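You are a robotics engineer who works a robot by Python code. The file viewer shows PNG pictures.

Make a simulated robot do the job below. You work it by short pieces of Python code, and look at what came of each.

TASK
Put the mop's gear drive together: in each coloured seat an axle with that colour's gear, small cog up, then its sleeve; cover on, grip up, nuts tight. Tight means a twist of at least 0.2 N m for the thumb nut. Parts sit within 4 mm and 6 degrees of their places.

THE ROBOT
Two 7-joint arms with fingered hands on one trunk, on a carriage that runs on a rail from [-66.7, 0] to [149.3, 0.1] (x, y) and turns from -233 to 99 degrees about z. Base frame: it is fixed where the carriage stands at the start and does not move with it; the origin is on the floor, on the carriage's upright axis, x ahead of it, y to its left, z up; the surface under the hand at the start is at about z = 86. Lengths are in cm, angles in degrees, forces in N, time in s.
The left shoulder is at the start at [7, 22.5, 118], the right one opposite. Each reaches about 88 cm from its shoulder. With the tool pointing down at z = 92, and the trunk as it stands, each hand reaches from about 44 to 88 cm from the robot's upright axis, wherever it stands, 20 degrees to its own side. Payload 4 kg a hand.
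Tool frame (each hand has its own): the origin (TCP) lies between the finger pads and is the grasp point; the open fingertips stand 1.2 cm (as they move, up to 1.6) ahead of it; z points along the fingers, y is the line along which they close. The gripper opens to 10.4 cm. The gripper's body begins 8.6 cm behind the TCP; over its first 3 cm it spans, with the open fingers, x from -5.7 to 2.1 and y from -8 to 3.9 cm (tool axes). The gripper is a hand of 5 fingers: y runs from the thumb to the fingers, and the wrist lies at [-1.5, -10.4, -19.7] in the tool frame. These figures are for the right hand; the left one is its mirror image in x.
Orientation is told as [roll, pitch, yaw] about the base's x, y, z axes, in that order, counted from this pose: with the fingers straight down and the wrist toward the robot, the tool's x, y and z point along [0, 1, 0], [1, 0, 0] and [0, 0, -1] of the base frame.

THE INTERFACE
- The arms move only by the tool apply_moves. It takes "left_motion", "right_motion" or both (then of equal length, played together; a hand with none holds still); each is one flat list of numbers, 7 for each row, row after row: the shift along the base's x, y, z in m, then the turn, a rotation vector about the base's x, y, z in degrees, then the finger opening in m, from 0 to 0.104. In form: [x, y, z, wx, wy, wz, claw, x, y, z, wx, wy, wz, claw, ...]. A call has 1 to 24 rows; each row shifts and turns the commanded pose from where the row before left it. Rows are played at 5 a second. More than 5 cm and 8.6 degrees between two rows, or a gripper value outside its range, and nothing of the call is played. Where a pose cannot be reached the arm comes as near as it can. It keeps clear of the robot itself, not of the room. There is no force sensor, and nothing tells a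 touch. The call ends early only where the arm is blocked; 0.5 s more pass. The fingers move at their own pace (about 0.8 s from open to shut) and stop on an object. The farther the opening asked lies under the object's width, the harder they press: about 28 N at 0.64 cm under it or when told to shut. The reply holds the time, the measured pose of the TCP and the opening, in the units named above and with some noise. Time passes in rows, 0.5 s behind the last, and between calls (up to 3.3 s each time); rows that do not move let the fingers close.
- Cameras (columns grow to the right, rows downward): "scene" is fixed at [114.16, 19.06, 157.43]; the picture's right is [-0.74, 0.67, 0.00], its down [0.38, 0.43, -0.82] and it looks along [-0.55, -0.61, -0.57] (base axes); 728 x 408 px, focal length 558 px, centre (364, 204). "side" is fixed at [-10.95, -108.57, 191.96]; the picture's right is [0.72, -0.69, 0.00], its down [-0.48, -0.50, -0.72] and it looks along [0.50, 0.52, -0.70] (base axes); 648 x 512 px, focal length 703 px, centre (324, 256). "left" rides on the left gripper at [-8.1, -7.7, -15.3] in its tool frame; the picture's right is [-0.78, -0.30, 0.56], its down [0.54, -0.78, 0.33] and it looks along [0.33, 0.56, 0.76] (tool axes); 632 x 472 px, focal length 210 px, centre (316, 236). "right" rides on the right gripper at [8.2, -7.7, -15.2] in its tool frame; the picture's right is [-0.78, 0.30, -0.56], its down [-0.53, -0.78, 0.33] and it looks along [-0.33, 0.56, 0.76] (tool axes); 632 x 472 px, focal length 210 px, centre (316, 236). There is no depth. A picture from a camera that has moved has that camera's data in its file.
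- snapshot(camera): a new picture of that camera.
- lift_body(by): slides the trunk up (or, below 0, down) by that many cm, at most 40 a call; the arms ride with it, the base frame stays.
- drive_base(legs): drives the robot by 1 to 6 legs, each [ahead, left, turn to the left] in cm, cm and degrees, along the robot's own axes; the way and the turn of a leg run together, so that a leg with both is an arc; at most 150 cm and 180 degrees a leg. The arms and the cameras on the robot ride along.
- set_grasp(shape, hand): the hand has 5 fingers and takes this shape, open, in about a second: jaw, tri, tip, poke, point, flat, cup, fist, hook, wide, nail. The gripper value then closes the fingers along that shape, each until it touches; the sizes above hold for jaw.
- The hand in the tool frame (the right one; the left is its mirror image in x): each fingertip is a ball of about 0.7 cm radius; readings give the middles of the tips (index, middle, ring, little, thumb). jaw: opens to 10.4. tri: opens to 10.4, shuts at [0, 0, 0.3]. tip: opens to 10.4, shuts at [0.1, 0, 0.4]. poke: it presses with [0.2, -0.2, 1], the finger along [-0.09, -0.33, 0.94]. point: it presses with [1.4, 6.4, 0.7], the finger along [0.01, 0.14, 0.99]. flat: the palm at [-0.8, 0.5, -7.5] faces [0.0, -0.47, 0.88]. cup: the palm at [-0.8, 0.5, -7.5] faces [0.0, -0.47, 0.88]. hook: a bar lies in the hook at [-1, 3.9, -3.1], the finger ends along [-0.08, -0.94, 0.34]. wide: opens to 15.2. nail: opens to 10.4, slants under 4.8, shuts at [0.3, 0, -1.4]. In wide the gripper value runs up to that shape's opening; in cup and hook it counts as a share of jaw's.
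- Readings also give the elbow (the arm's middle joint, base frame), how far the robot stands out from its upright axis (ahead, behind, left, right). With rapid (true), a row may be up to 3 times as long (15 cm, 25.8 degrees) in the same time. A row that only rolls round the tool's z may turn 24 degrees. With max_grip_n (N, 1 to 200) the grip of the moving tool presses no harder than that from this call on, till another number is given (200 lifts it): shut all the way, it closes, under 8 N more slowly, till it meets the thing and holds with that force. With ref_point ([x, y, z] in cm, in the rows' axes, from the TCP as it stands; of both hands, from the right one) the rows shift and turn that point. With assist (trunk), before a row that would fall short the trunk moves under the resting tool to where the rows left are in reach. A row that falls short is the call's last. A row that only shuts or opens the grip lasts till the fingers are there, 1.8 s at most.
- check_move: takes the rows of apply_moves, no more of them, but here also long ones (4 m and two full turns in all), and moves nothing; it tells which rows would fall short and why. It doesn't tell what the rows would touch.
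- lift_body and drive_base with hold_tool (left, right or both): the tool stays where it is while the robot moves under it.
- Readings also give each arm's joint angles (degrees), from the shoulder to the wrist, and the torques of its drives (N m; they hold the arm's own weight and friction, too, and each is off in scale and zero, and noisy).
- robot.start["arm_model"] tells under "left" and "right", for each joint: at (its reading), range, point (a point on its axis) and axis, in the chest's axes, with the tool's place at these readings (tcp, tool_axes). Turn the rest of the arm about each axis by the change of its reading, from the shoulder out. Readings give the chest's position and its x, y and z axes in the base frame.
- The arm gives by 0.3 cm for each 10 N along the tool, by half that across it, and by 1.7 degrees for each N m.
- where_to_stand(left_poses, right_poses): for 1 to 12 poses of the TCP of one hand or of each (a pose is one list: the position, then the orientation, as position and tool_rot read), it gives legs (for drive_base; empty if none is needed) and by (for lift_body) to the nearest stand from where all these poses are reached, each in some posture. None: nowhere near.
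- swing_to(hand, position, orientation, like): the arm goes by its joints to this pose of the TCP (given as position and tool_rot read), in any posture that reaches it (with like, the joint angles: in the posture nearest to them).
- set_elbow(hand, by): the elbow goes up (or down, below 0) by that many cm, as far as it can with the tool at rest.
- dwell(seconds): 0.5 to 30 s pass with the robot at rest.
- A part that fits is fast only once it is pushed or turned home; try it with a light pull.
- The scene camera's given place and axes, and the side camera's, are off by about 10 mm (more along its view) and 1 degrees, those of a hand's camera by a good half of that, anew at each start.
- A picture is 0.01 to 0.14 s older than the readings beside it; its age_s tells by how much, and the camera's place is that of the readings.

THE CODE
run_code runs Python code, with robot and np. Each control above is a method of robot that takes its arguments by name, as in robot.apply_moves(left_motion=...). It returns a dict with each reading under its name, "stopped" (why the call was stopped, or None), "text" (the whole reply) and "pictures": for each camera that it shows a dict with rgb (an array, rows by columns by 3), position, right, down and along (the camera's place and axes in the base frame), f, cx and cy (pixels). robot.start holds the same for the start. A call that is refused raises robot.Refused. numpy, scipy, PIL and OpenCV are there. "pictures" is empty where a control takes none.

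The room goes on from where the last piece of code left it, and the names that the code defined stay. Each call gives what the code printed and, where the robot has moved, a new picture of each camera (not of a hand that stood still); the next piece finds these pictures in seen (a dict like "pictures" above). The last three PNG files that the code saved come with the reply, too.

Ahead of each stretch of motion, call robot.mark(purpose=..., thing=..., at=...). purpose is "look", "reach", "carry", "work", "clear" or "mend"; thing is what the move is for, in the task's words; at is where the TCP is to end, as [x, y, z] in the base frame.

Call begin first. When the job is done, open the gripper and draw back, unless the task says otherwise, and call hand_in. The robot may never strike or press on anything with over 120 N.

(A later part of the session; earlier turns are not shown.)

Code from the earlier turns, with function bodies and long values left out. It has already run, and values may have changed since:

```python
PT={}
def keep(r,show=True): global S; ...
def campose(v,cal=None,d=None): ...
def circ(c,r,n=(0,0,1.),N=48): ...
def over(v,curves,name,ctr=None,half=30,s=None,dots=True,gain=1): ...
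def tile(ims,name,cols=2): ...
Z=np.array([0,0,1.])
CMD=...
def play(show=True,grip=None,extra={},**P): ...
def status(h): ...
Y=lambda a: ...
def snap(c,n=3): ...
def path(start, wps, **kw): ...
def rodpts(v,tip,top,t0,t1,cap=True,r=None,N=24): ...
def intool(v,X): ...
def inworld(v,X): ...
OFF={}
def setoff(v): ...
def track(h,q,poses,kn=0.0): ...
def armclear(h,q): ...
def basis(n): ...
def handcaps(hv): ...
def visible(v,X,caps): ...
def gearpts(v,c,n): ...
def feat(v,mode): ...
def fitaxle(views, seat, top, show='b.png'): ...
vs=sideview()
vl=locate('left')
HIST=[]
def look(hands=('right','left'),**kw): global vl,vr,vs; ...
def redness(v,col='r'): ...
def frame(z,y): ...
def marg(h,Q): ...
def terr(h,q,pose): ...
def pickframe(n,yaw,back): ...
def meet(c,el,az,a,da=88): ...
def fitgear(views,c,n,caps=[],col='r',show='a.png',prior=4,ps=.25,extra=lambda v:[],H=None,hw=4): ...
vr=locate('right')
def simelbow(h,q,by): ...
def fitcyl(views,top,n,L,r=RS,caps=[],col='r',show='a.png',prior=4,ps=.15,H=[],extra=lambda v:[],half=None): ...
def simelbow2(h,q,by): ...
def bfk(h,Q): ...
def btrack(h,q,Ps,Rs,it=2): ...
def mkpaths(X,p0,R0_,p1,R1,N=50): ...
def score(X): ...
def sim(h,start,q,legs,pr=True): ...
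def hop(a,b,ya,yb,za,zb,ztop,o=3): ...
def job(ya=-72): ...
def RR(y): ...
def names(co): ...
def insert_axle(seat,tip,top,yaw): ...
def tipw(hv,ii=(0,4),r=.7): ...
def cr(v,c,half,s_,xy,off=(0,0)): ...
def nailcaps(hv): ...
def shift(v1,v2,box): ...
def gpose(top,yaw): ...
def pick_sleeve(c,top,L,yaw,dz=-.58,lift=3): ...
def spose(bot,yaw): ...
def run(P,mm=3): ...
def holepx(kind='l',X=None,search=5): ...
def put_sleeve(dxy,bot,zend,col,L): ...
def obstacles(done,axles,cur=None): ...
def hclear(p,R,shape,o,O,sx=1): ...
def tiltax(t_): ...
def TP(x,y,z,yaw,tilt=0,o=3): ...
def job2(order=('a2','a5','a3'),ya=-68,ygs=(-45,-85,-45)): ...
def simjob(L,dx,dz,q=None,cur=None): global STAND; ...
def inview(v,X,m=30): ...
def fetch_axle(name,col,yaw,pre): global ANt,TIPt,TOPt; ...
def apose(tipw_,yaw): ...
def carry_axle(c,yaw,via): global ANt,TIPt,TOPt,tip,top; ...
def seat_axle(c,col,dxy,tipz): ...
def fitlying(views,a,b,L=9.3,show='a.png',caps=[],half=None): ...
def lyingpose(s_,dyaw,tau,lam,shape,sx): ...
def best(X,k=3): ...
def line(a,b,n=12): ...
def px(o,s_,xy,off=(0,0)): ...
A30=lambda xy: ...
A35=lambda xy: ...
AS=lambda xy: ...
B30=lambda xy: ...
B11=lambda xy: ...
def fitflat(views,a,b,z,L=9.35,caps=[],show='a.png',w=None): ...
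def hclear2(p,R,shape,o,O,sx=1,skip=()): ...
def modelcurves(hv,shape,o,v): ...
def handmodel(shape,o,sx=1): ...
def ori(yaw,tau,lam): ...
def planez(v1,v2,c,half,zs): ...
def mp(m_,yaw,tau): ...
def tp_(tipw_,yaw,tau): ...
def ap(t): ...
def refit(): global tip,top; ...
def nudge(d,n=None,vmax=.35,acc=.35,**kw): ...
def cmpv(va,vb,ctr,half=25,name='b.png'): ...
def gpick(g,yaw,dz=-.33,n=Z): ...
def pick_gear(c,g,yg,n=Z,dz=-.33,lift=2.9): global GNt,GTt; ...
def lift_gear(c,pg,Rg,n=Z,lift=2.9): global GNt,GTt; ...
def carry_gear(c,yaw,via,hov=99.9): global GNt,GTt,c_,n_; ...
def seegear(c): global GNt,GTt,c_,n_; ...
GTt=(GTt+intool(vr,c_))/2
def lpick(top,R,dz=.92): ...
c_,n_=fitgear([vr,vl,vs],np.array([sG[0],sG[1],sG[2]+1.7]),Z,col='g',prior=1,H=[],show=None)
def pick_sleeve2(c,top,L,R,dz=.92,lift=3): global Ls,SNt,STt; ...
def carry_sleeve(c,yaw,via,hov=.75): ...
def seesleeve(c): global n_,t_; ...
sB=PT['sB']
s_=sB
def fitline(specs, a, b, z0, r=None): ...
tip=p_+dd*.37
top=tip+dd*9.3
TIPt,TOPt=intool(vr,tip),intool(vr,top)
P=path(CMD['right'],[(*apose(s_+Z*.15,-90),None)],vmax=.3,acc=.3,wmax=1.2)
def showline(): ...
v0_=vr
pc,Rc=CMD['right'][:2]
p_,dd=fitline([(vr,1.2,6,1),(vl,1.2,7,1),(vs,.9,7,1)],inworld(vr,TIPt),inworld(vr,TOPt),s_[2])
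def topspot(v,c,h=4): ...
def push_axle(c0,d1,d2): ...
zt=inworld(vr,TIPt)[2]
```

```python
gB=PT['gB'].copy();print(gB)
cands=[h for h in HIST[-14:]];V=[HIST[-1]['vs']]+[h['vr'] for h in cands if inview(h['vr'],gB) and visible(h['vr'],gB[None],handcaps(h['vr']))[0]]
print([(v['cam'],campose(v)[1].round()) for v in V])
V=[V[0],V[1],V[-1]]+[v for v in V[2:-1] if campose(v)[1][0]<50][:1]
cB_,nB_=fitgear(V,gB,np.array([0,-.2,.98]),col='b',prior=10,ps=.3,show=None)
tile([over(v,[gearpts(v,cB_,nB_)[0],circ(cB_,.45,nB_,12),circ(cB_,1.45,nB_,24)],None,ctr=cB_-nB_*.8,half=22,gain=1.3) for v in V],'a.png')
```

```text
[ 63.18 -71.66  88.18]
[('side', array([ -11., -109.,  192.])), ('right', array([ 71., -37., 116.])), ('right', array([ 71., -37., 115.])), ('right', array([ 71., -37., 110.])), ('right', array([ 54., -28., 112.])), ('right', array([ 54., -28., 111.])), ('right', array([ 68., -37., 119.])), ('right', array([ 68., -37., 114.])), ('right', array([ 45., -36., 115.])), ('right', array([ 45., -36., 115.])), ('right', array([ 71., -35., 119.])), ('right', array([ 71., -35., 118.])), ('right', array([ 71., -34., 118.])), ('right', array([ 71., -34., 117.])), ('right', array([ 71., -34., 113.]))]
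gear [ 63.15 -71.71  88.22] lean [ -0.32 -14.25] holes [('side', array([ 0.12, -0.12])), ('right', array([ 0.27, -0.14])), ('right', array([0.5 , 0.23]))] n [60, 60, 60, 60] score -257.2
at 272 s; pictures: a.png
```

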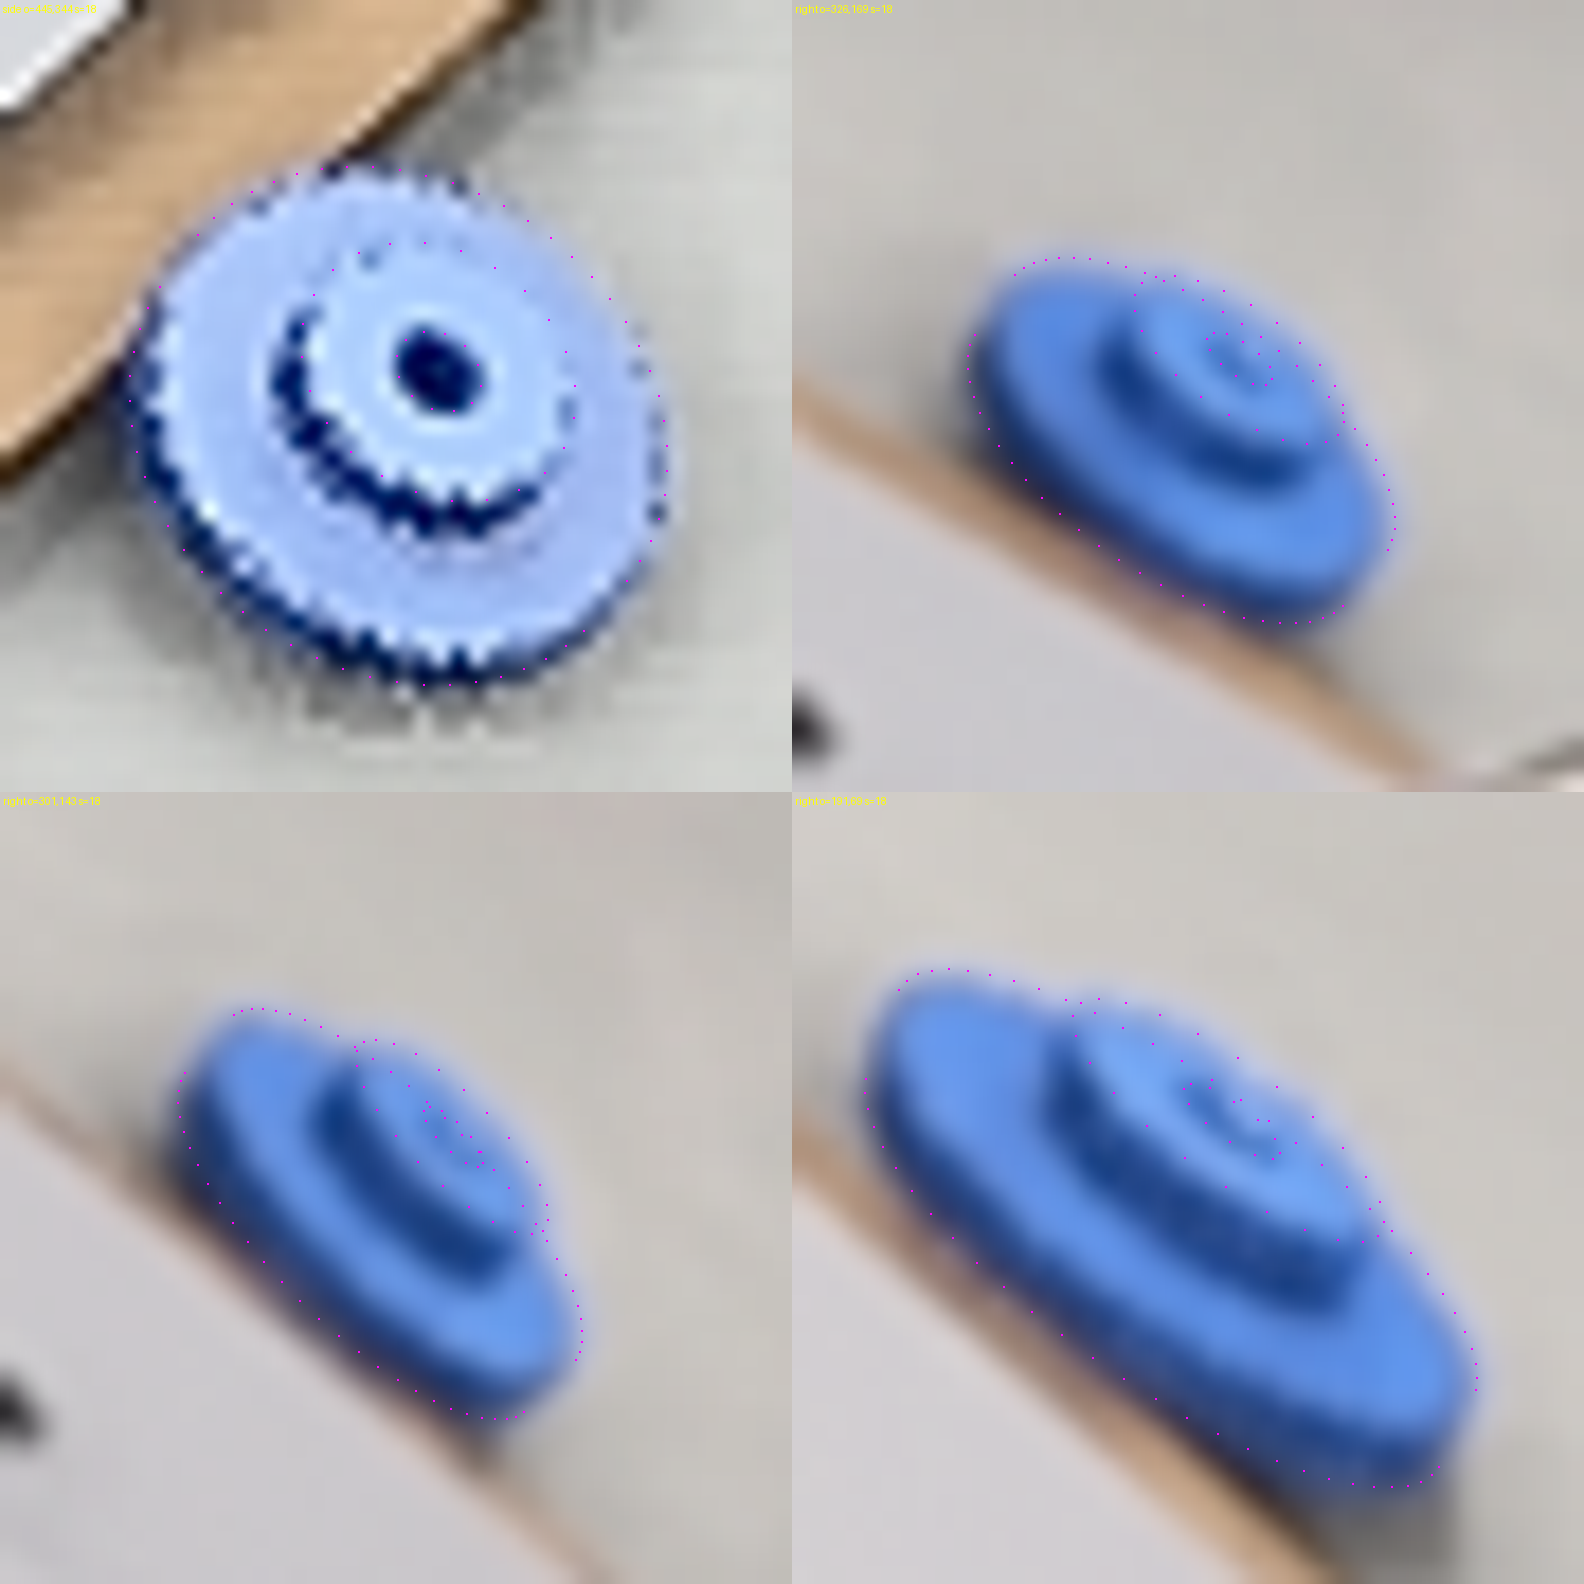

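```python
pc,Rc=CMD['right'][:2];nB_=np.array([0,-np.sin(np.radians(13.6)),np.cos(np.radians(13.6))]);gB=np.array([63.16,-71.69,88.2]);PT['gB']=gB
OFF['right']=(np.array([-.05,-.04,-.06]),np.eye(3));pg,Rg=gpick(gB,-90,n=nB_);O=obstacles('RYG',['a3'],'B')
P=path([pc,Rc,10.4],[(np.array([pc[0],pc[1],100.8]),Rc,None),(np.array([63.2,-56,100.5]),Y(-90),3.5),(pg+nB_*7,Rg,None),(pg+nB_*3.3,Rg,None)],vmax=4)
print([hclear2(p,R,'nail',o,O)[:2] for p,R,o in P],hclear2(pg,Rg,'nail',3.5,O))
Q=track('right',S['right_joint angles'],P+[(pg,Rg,0)]);print(Q[-1].round(),marg('right',Q),min(armclear('right',q)[0] for q in Q))
robot.mark(purpose='clear',thing='axle in the blue seat',at=[pc[0],pc[1],100.8])
r=keep(robot.set_grasp(shape='nail',hand='right'),False);CMD['right'][2]=10.4
robot.mark(purpose='reach',thing='blue gear',at=list(pg))
if run(P):
    look();V=[v for v in(vr,vl,vs) if inview(v,gB,15)]
    cB_,n2_=fitgear(V,gB,nB_,caps=nailcaps(vr),col='b',prior=2,ps=.15)
    a_=fitaxle([vl,vs],sB,np.array([sB[0],sB[1],97.3]),show='b.png')
```

```text
[(2.82, 'xB'), (4.88, 'xB'), (3.8, 'xB'), (4.48, 'xB'), (5.82, 'xG'), (7.83, 'xG'), (9.5, 'bar'), (8.33, 'bar'), (8.13, 'cover'), (7.24, 'cover'), (6.39, 'cover'), (4.43, 'cover'), (3.59, 'cover')] (0.3, 'cover', [0.0, -4.8, -2.2])
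[ 57.   8. -57.  23.  57. -45.  16.] 11.941147495688767 9.489287602233347
13 [ 58.  11. -58.  30.  56. -49.  21.] marg 11.9 j2 50 clear 10.7 every row is in reach
t 276.5 right pos [ 63.3  -72.11  89.55] err [-0.04 -0.05 -0.17] rot [11.8, 13.5, -91.6] rerr [-0.1  -0.14 -0.16] open 3.5 
  tips [[0.15, 2.45, -1.45], [-0.93, -0.39, -4.75], [-2.43, -0.76, -5.53], [-3.61, -0.7, -6.21], [0.18, -2.58, -1.51]] 
  q [58.1, 10.6, -56.6, 29.9, 55.1, -49.3, 20.4] tau [22.68, 0.93, 1.57, 3.87, 0.21, 0.49, 0.13]
right kept ['cA', 'cB', 'cBl', 'cC', 'cG', 'cR', 'cY'] rms 0.16 d [-0.02  0.07  0.05  0.02  0.04  0.03]
  tool [ 63.17 -72.06  89.55] [ 11.69  13.4  -91.55] off [-0.18  0.   -0.17] [-0.2  -0.03 -0.08]
left kept ['cA', 'cB', 'cBl', 'cG', 'cR', 'cY', 'gW', 'n1', 'n2', 'sW'] rms 0.12 d [-0.03 -0.09  0.03 -0.06 -0.08 -0.07]
  tool [106.43 -39.96 124.65] [-20.06  53.36 -94.19] off [-0.01  0.1   0.08] [ 0.11 -0.13  0.03]
gear [ 63.17 -71.67  88.17] lean [  0.8  -13.74] holes [('right', array([ 0.17, -0.05]))] n [42, 19] score -69.9
axle top [ 62.68 -42.28  97.44] from seat [-0.02  0.05  4.87]
at 277 s; pictures: scene, right, side, a.png, b.png
```

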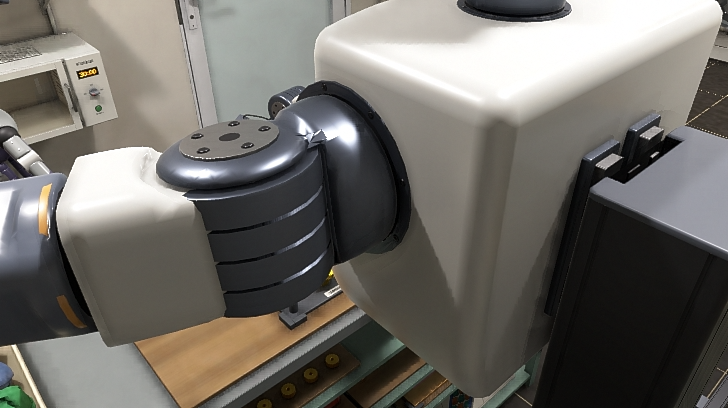

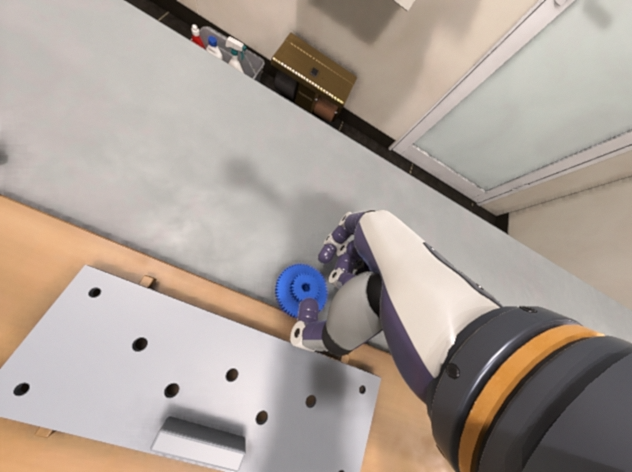

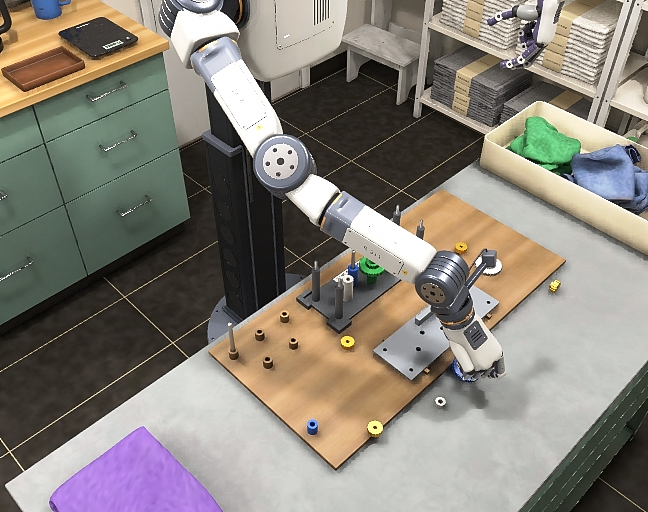

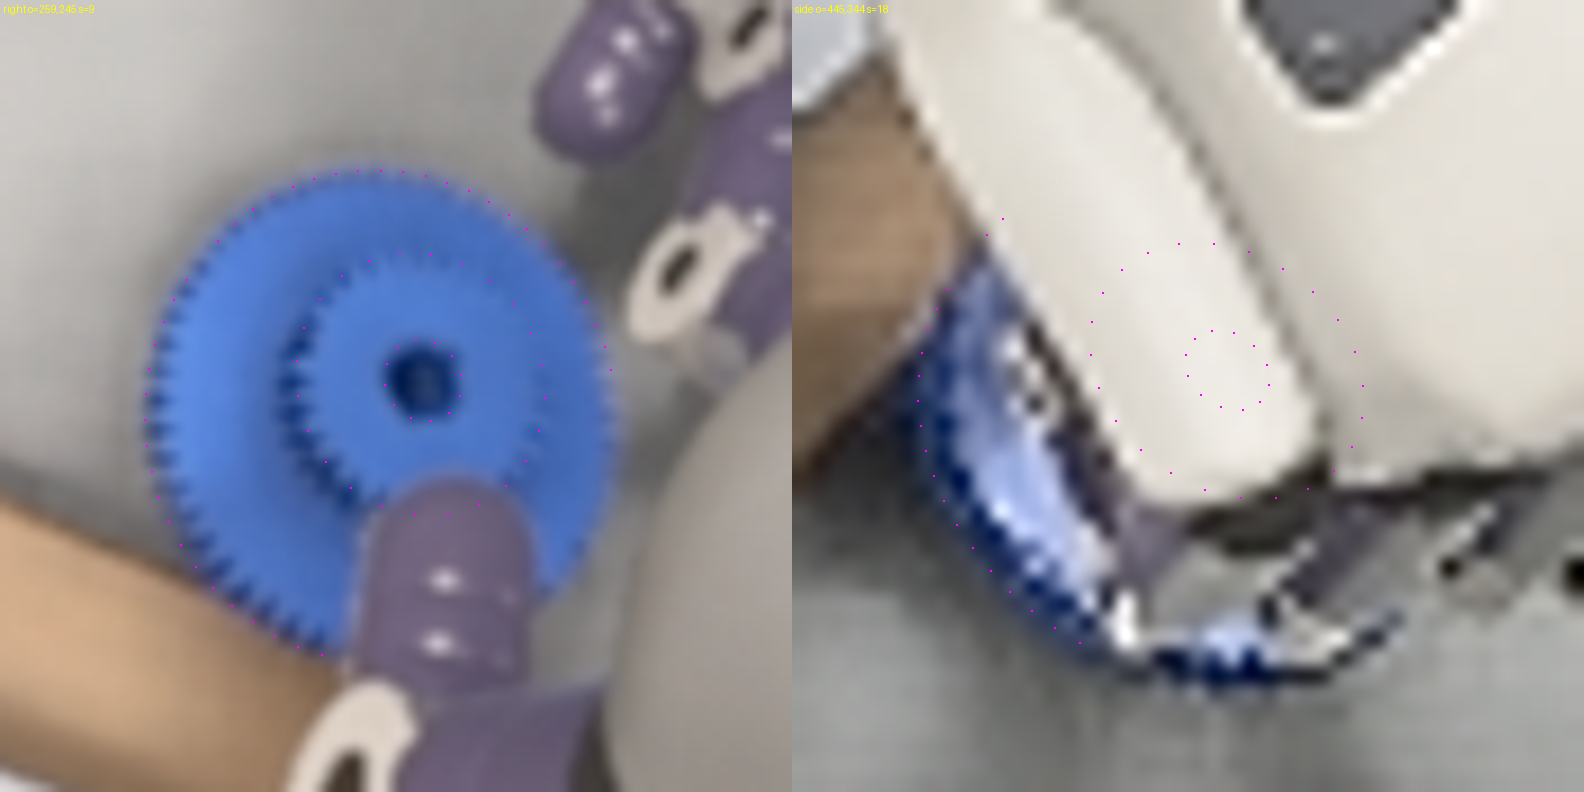

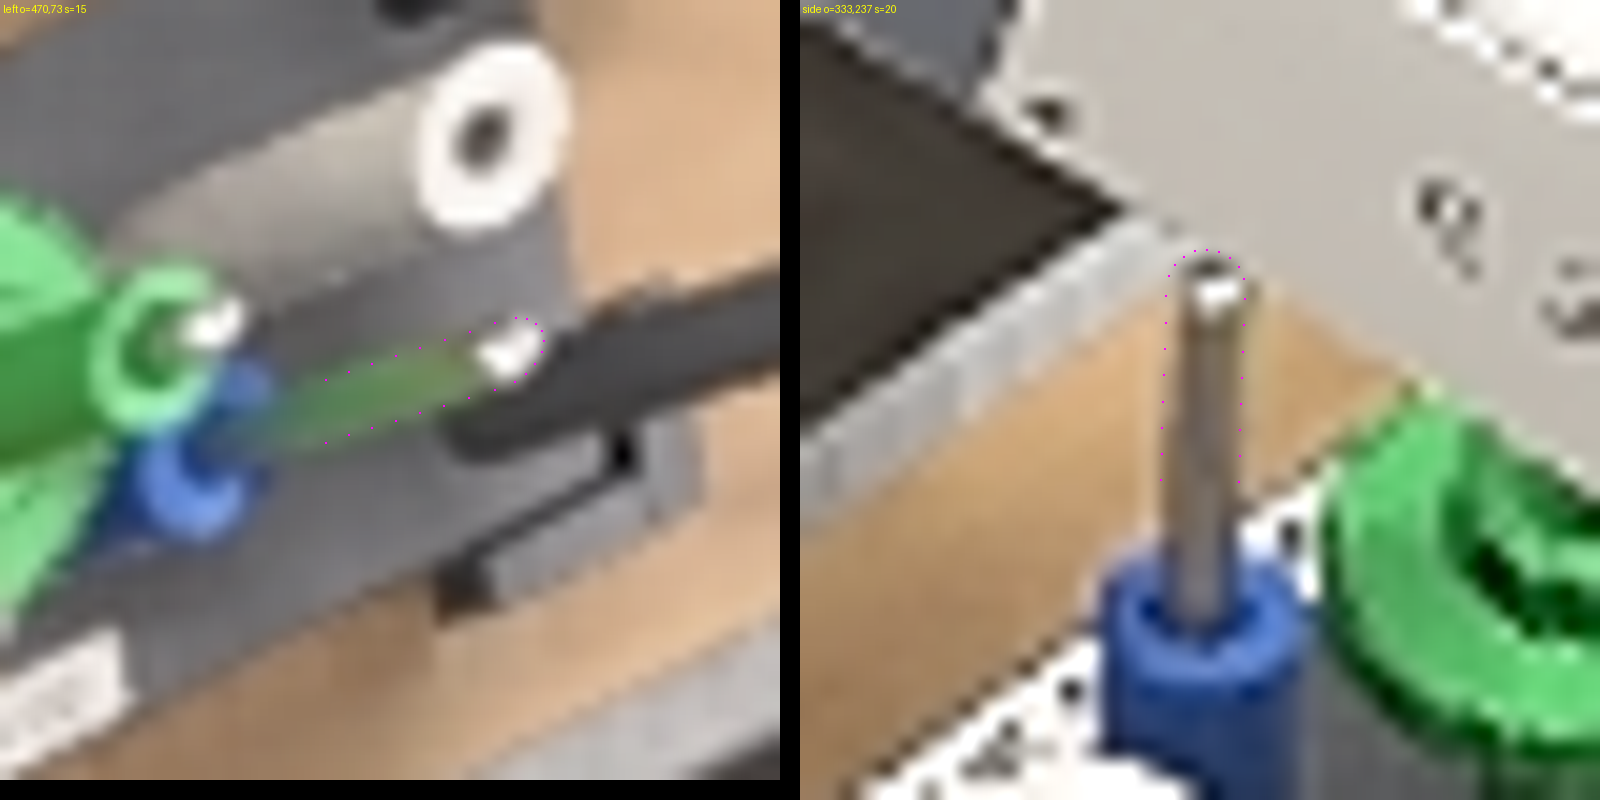

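```python
PT['xB']=np.array([62.69,-42.31,97.38]);gB=np.array([63.17,-71.68,88.19]);setoff(vr);OFF['right']=(np.array([-.15,0,-.14]),OFF['right'][1])
pg,Rg=gpick(gB,-90,-.28,nB_);print(pg)
play(right=path(CMD['right'],[(pg,Rg,3.5)],vmax=.9,acc=.55));look()
T_=np.array(S['right_fingertips']);print(inworld(vr,T_[[0,4]]),inworld(vr,T_[[0,4]]).mean(0)-gB,intool(vr,gB))
over(vr,[circ(gB,1.45,nB_,N=20),circ(gB,.45,nB_,N=10)]+[inworld(vr,T_[[0,4]])],'a.png',ctr=gB,half=50,gain=1.3)
```

```text
[ 63.45 -71.32  86.63]
t 278.0 right pos [ 63.28 -71.26  86.7 ] err [-0.17  0.06  0.07] rot [11.8, 13.5, -91.7] rerr [-0.3  -0.17 -0.33] open 3.54 
  tips [[0.15, 2.45, -1.45], [-0.93, -0.39, -4.75], [-2.43, -0.76, -5.53], [-3.61, -0.7, -6.21], [0.18, -2.58, -1.51]] 
  q [57.1, 7.6, -55.5, 23.1, 55.9, -45.1, 16.4] tau [20.17, -0.13, 0.51, 2.26, 0.17, 0.3, 0.0]
right kept ['cA', 'cBl', 'cC', 'cG', 'cR', 'cY'] rms 0.21 d [-0.05 -0.06 -0.03  0.1  -0.05  0.05]
  tool [ 63.31 -71.36  86.68] [ 11.66  13.35 -91.58] off [-0.15 -0.03  0.04] [-0.45 -0.03 -0.18]
left kept ['cA', 'cB', 'cBl', 'cG', 'cR', 'cY', 'gW', 'n1', 'n2', 'sW'] rms 0.13 d [-0.05 -0.11 -0.04 -0.05 -0.05 -0.06]
  tool [106.46 -39.85 124.56] [-20.15  53.25 -94.22] off [ 0.02  0.21 -0.01] [ 0.   -0.07  0.08]
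[[ 63.08 -74.07  87.52]
 [ 63.24 -69.2   88.75]] [-0.01  0.05 -0.06] [ 0.19 -0.03 -1.54]
at 278 s; pictures: scene, right, side, a.png
```

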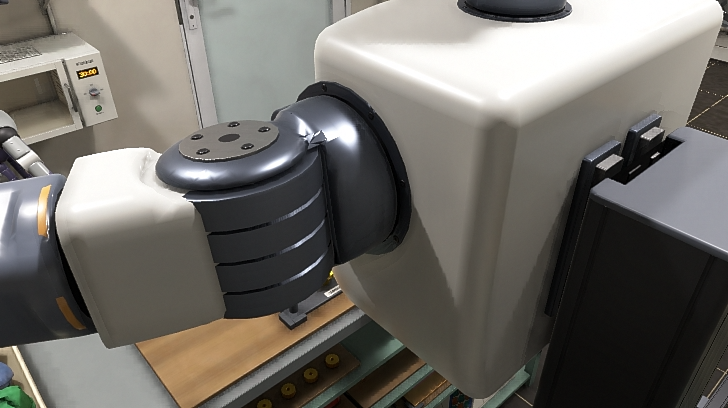

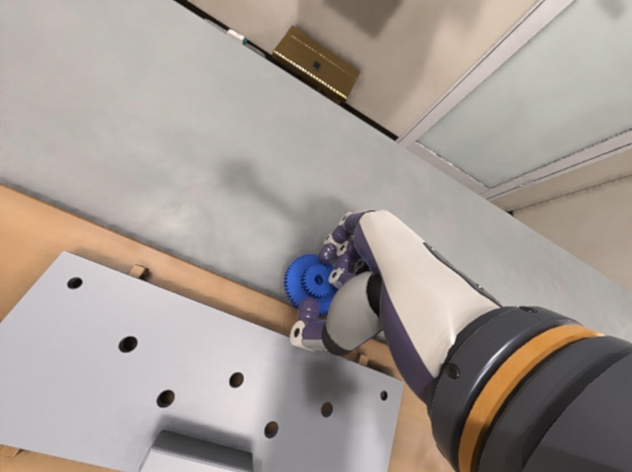

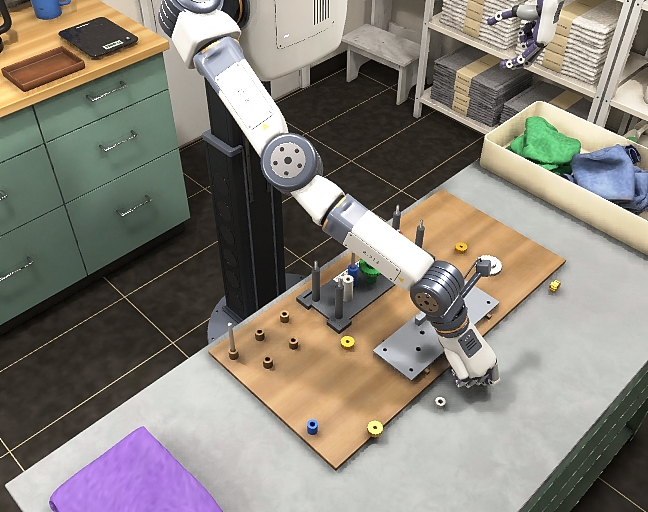

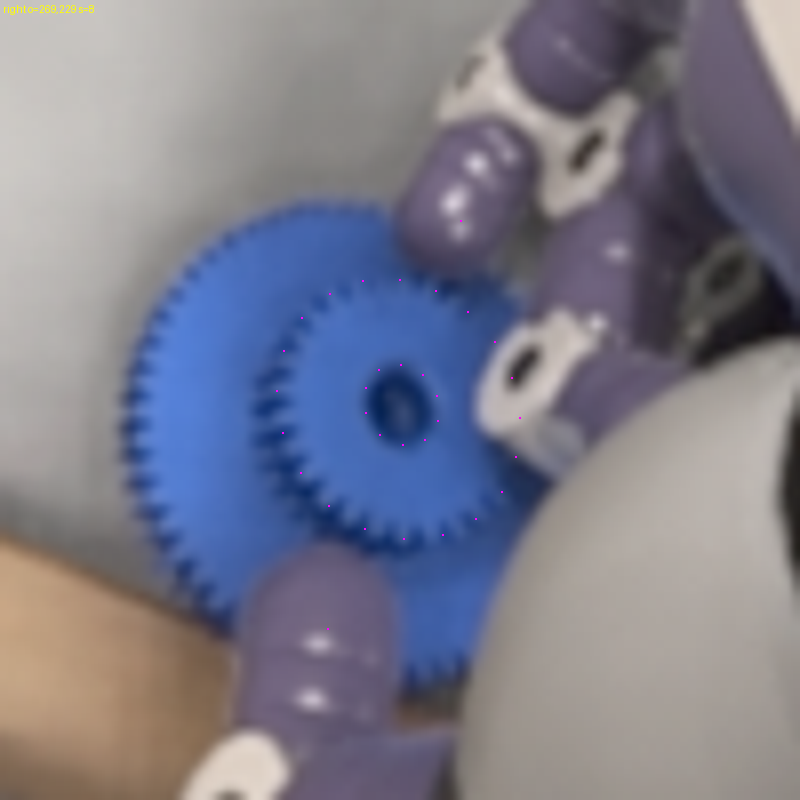

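```python
lift_gear('blue',pg,Rg,n=nB_)
```

```text
t 278.8 right pos [ 63.29 -71.31  86.66] err [-0.16  0.01  0.03] rot [11.8, 13.5, -91.7] rerr [-0.3  -0.17 -0.33] open 2.56 
  tips [[0.25, 1.91, -1.43], [-0.93, -0.39, -4.75], [-2.43, -0.76, -5.53], [-3.61, -0.7, -6.21], [0.14, -2.08, -1.56]] 
  q [57.2, 7.5, -55.5, 23.0, 55.9, -45.1, 16.3] tau [19.99, 0.52, 0.51, 2.87, 0.17, 0.14, 0.05]
t 280.1 right pos [ 63.39 -72.11  89.42] err [-0.06 -0.1  -0.03] rot [11.7, 13.7, -91.7] rerr [-0.09 -0.08 -0.31] open 2.25 
  tips [[0.19, 1.78, -1.24], [-0.89, -0.36, -5.42], [-2.52, -0.59, -6.08], [-3.62, -0.71, -6.69], [0.14, -2.08, -1.56]] 
  q [58.1, 9.9, -55.6, 28.7, 54.6, -49.4, 19.7] tau [23.45, 0.84, 1.89, 3.59, 0.3, 0.42, 0.09]
right kept ['cA', 'cB', 'cBl', 'cC', 'cG', 'cR', 'cY'] rms 0.17 d [ 0.08  0.08 -0.01  0.05 -0.04 -0.02]
  tool [ 63.34 -71.99  89.33] [ 11.67  13.73 -91.57] off [-0.12  0.02 -0.12] [-0.06 -0.05 -0.17]
left kept ['cA', 'cB', 'cBl', 'cG', 'cR', 'cY', 'gW', 'n1', 'n2', 'sW'] rms 0.13 d [-0.07 -0.08 -0.05 -0.03 -0.05 -0.05]
  tool [106.48 -39.88 124.57] [-20.16  53.27 -94.23] off [ 0.03  0.18 -0.  ] [ 0.02 -0.06  0.07]
gear [ 63.14 -72.32  90.48] lean [ -1.14 -15.54] holes [('right', array([ 0.02, -0.02]))] n [29, 3] score -30.2
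[ 0.06  0.06 -1.21] [ 0.19  0.04 -0.98]
at 280 s; pictures: scene, right, side, a.png
```

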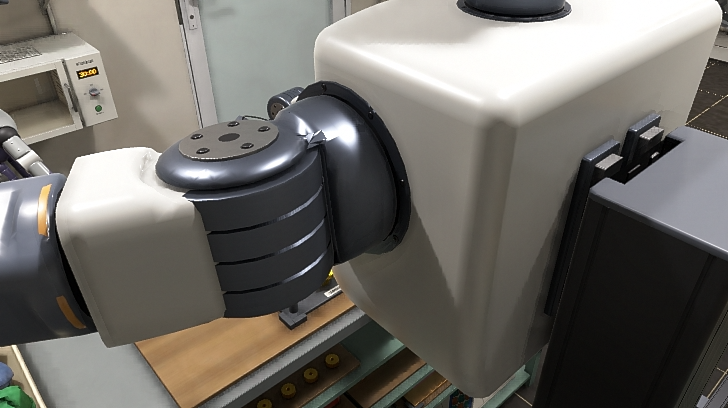

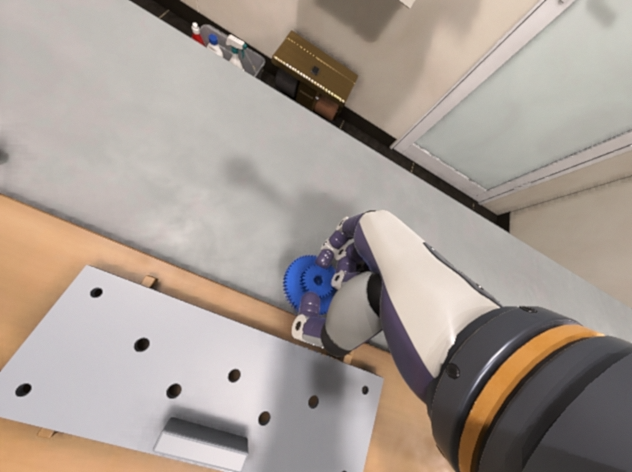

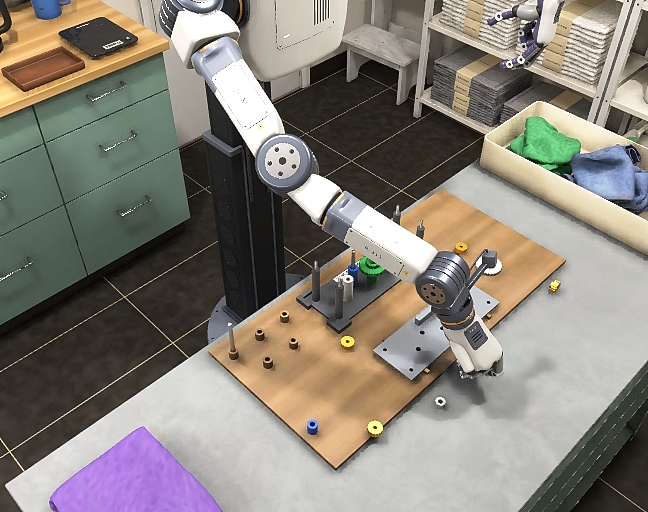

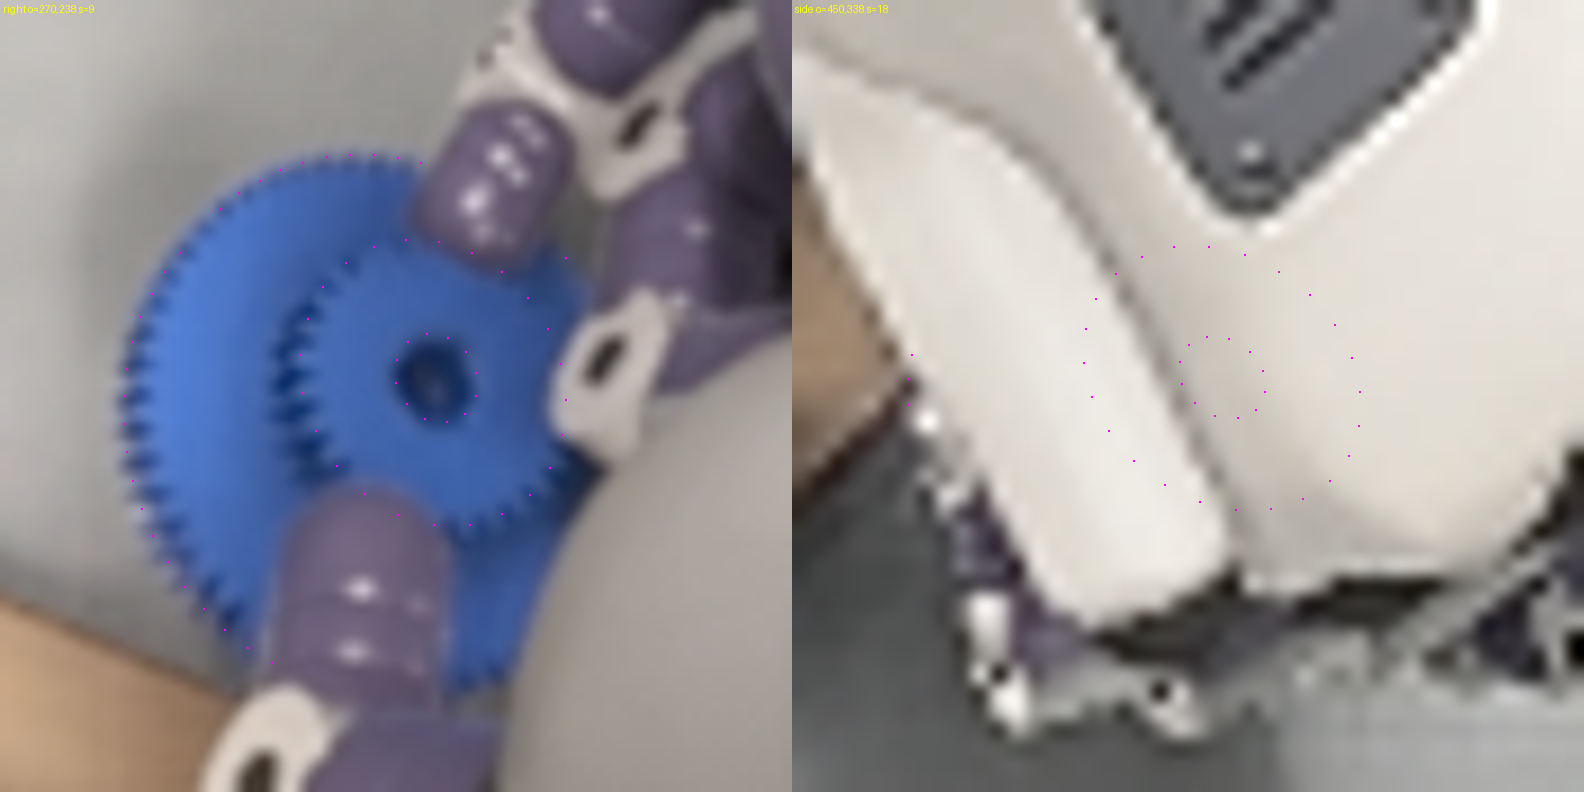

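```python
cam_=intool(vr,campose(vr)[1]);GTt=cam_+(GTt-cam_)*((-1.52-cam_[2])/(GTt[2]-cam_[2]));GNt=np.array([.21,.03,-.977]);GNt/=np.linalg.norm(GNt);print(GTt)
carry_gear('blue',-93,[(63,-68,96,-91),(62.8,-54,101.6,-92)])
```

```text
[ 0.23 -0.09 -1.52]
[[63.3, -71.9, 91.4], [63.3, -71.0, 92.5], [63.1, -69.6, 94.2], [63.0, -67.7, 95.8], [63.0, -65.3, 97.1], [62.9, -62.5, 98.2], [62.9, -59.8, 99.3], [62.8, -57.0, 100.4], [62.8, -54.2, 101.3], [62.8, -51.3, 101.7], [62.7, -48.3, 101.7], [62.7, -45.3, 101.8], [62.7, -42.8, 101.7], [62.7, -42.3, 100.6], [62.7, -42.3, 99.9]]
15 [ 22.  54. -58. 131.  12. -68.  78.] marg 12.0 j2 54 clear 9.6 every row is in reach
t 283.6 right pos [ 62.63 -42.38  98.26] err [-0.15  0.07 -0.15] rot [12.3, -1.7, -93.4] rerr [ 0.01 -0.17 -0.21] open 2.38 
  tips [[0.19, 1.78, -1.24], [-0.94, -0.21, -5.41], [-2.5, -0.66, -6.24], [-3.76, -0.71, -6.67], [0.14, -2.08, -1.56]] 
  q [22.8, 54.4, -58.3, 130.4, 12.3, -67.9, 78.7] tau [9.52, 8.35, 4.74, 4.52, -0.19, 0.24, 0.08]
right kept ['cA', 'cB', 'cBl', 'cC', 'cG', 'cR', 'cW', 'cY', 'gW', 'lW', 'n1'] rms 0.14 d [ 0.15  0.02 -0.1   0.02  0.09  0.08]
  tool [ 62.65 -42.47  98.29] [ 12.03  -1.83 -93.31] off [-0.13 -0.01 -0.12] [-0.1   0.1  -0.13]
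left kept ['cA', 'cB', 'cBl', 'cG', 'cR', 'cY', 'gW', 'n1', 'n2'] rms 0.06 d [-0.07 -0.05 -0.01  0.03 -0.08 -0.02]
  tool [106.49 -39.85 124.52] [-20.16  53.21 -94.26] off [ 0.04  0.21 -0.05] [-0.05 -0.06  0.04]
gear [ 62.58 -42.3   99.86] lean [ 0.06 -1.02] holes [('right', array([-0.08,  0.16])), ('left', array([0.38, 0.07]))] n [28, 39, 5] score -70.7
[ 0.25 -0.11 -1.55] [ 0.21  0.05 -0.98] bottom-axle [-0.11  0.04  0.88]
at 284 s; pictures: scene, right, side, a.png
```

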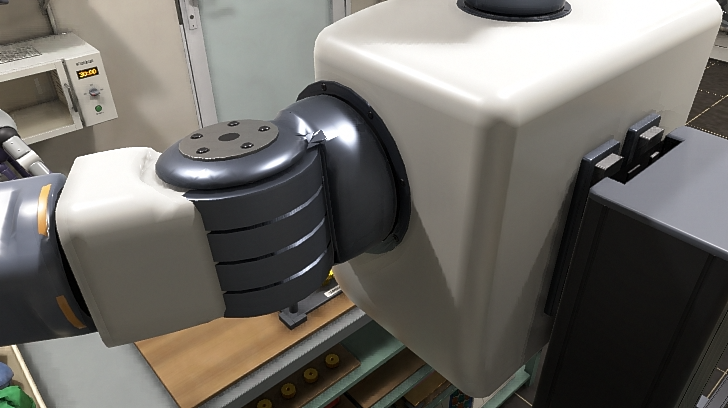

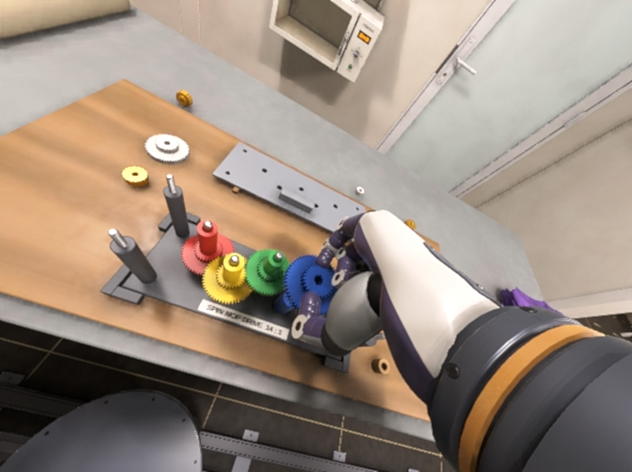

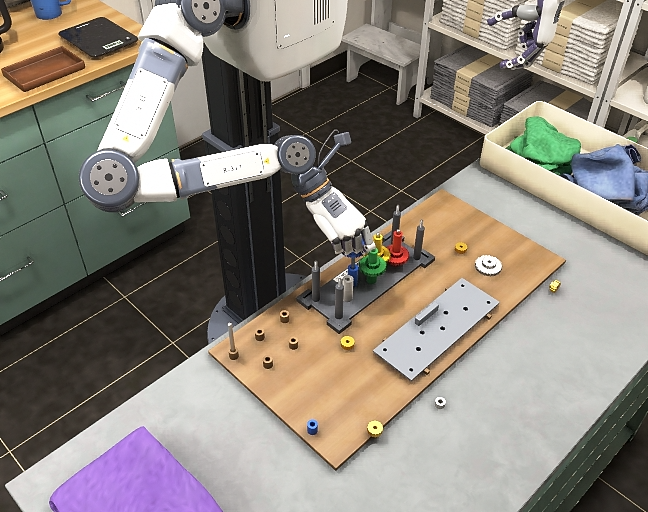

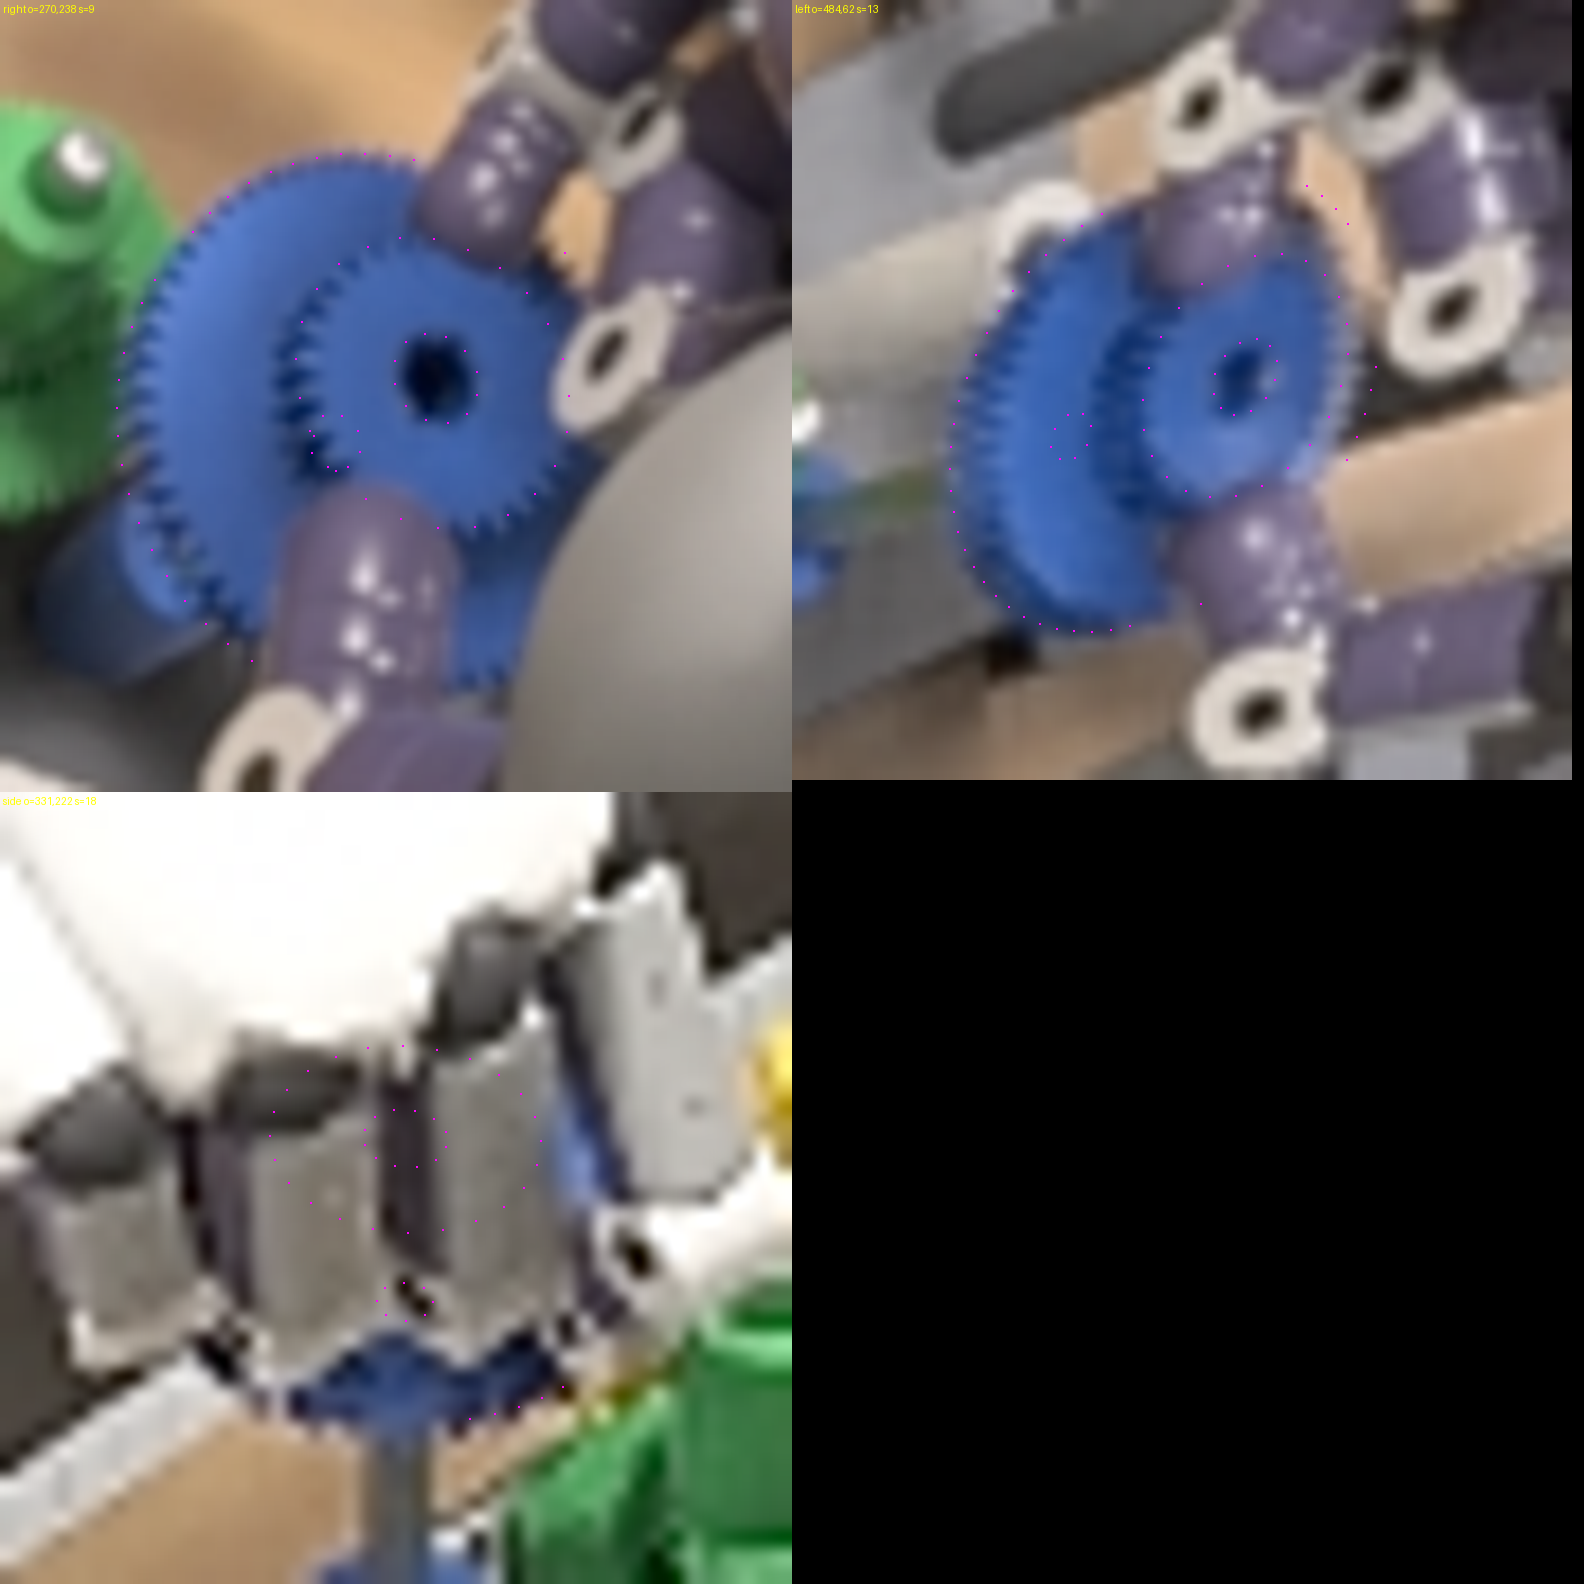

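```python
def put_gear(c,dxy):
    global GTt,c_,n_,v0_
    s_=PT['s'+c[0].upper()];x_=PT['x'+c[0].upper()];GTt=intool(vr,c_);v0_=vr;u0=holepx('g',GTt);zt=c_[2];d1=zt-1.6-(x_[2]-.7)
    nudge([dxy[0],dxy[1],-d1],vmax=.5,acc=.5,show=False);u1=holepx('g',GTt);print(u0,u1)
    if u1 is None or np.linalg.norm(u1-u0)>.7: print('shifted');status('right');look();cmpv(v0_,vr,(315,280),half=25);return False
    nudge([0,0,s_[2]+1.72-(zt-d1)],vmax=.9,acc=.5);look();cmpv(v0_,vr,(315,280),half=25)
    c_,n_=fitgear([vr,vl],np.array([s_[0],s_[1],s_[2]+1.7]),Z,caps=nailcaps(vr),col=c[0],prior=1.5,H=[]);print(c_-s_,inworld(vr,GTt)-s_);return True
ok=put_gear('blue',[.1,0])
```

```text
[318.62 279.89] [318.63 279.76]
t 286.2 right pos [ 62.81 -42.49  92.89] err [-0.07 -0.04  0.05] rot [12.3, -1.8, -93.4] rerr [-0.09 -0.16 -0.21] open 2.34 
  tips [[0.19, 1.78, -1.24], [-0.94, -0.21, -5.41], [-2.5, -0.66, -6.24], [-3.76, -0.71, -6.67], [0.17, -2.12, -1.58]] 
  q [19.3, 51.9, -61.3, 122.9, 5.5, -61.1, 80.7] tau [7.71, 7.61, 3.6, 3.92, -0.18, 0.26, 0.09]
right kept ['cA', 'cB', 'cBl', 'cC', 'cG', 'cR', 'cW', 'cY', 'gW', 'lB', 'lW', 'n1'] rms 0.14 d [-0.04 -0.02 -0.09  0.04  0.    0.03]
  tool [ 62.78 -42.49  92.78] [ 11.99  -1.88 -93.36] off [-0.1  -0.03 -0.06] [-0.15  0.15 -0.18]
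left kept ['cA', 'cB', 'cBl', 'cG', 'cR', 'cY', 'gW', 'n1', 'n2'] rms 0.09 d [-0.07 -0.06 -0.01  0.02 -0.08 -0.02]
  tool [106.51 -39.87 124.53] [-20.17  53.2  -94.27] off [ 0.06  0.19 -0.04] [-0.05 -0.05  0.04]
gear [ 62.72 -42.36  94.47] lean [ 0.12 -0.89] holes [] n [28, 38] score -49.5
[ 0.03 -0.03  1.9 ] [0.02 0.01 1.78]
at 286 s; pictures: scene, right, side, b.png, a.png
```

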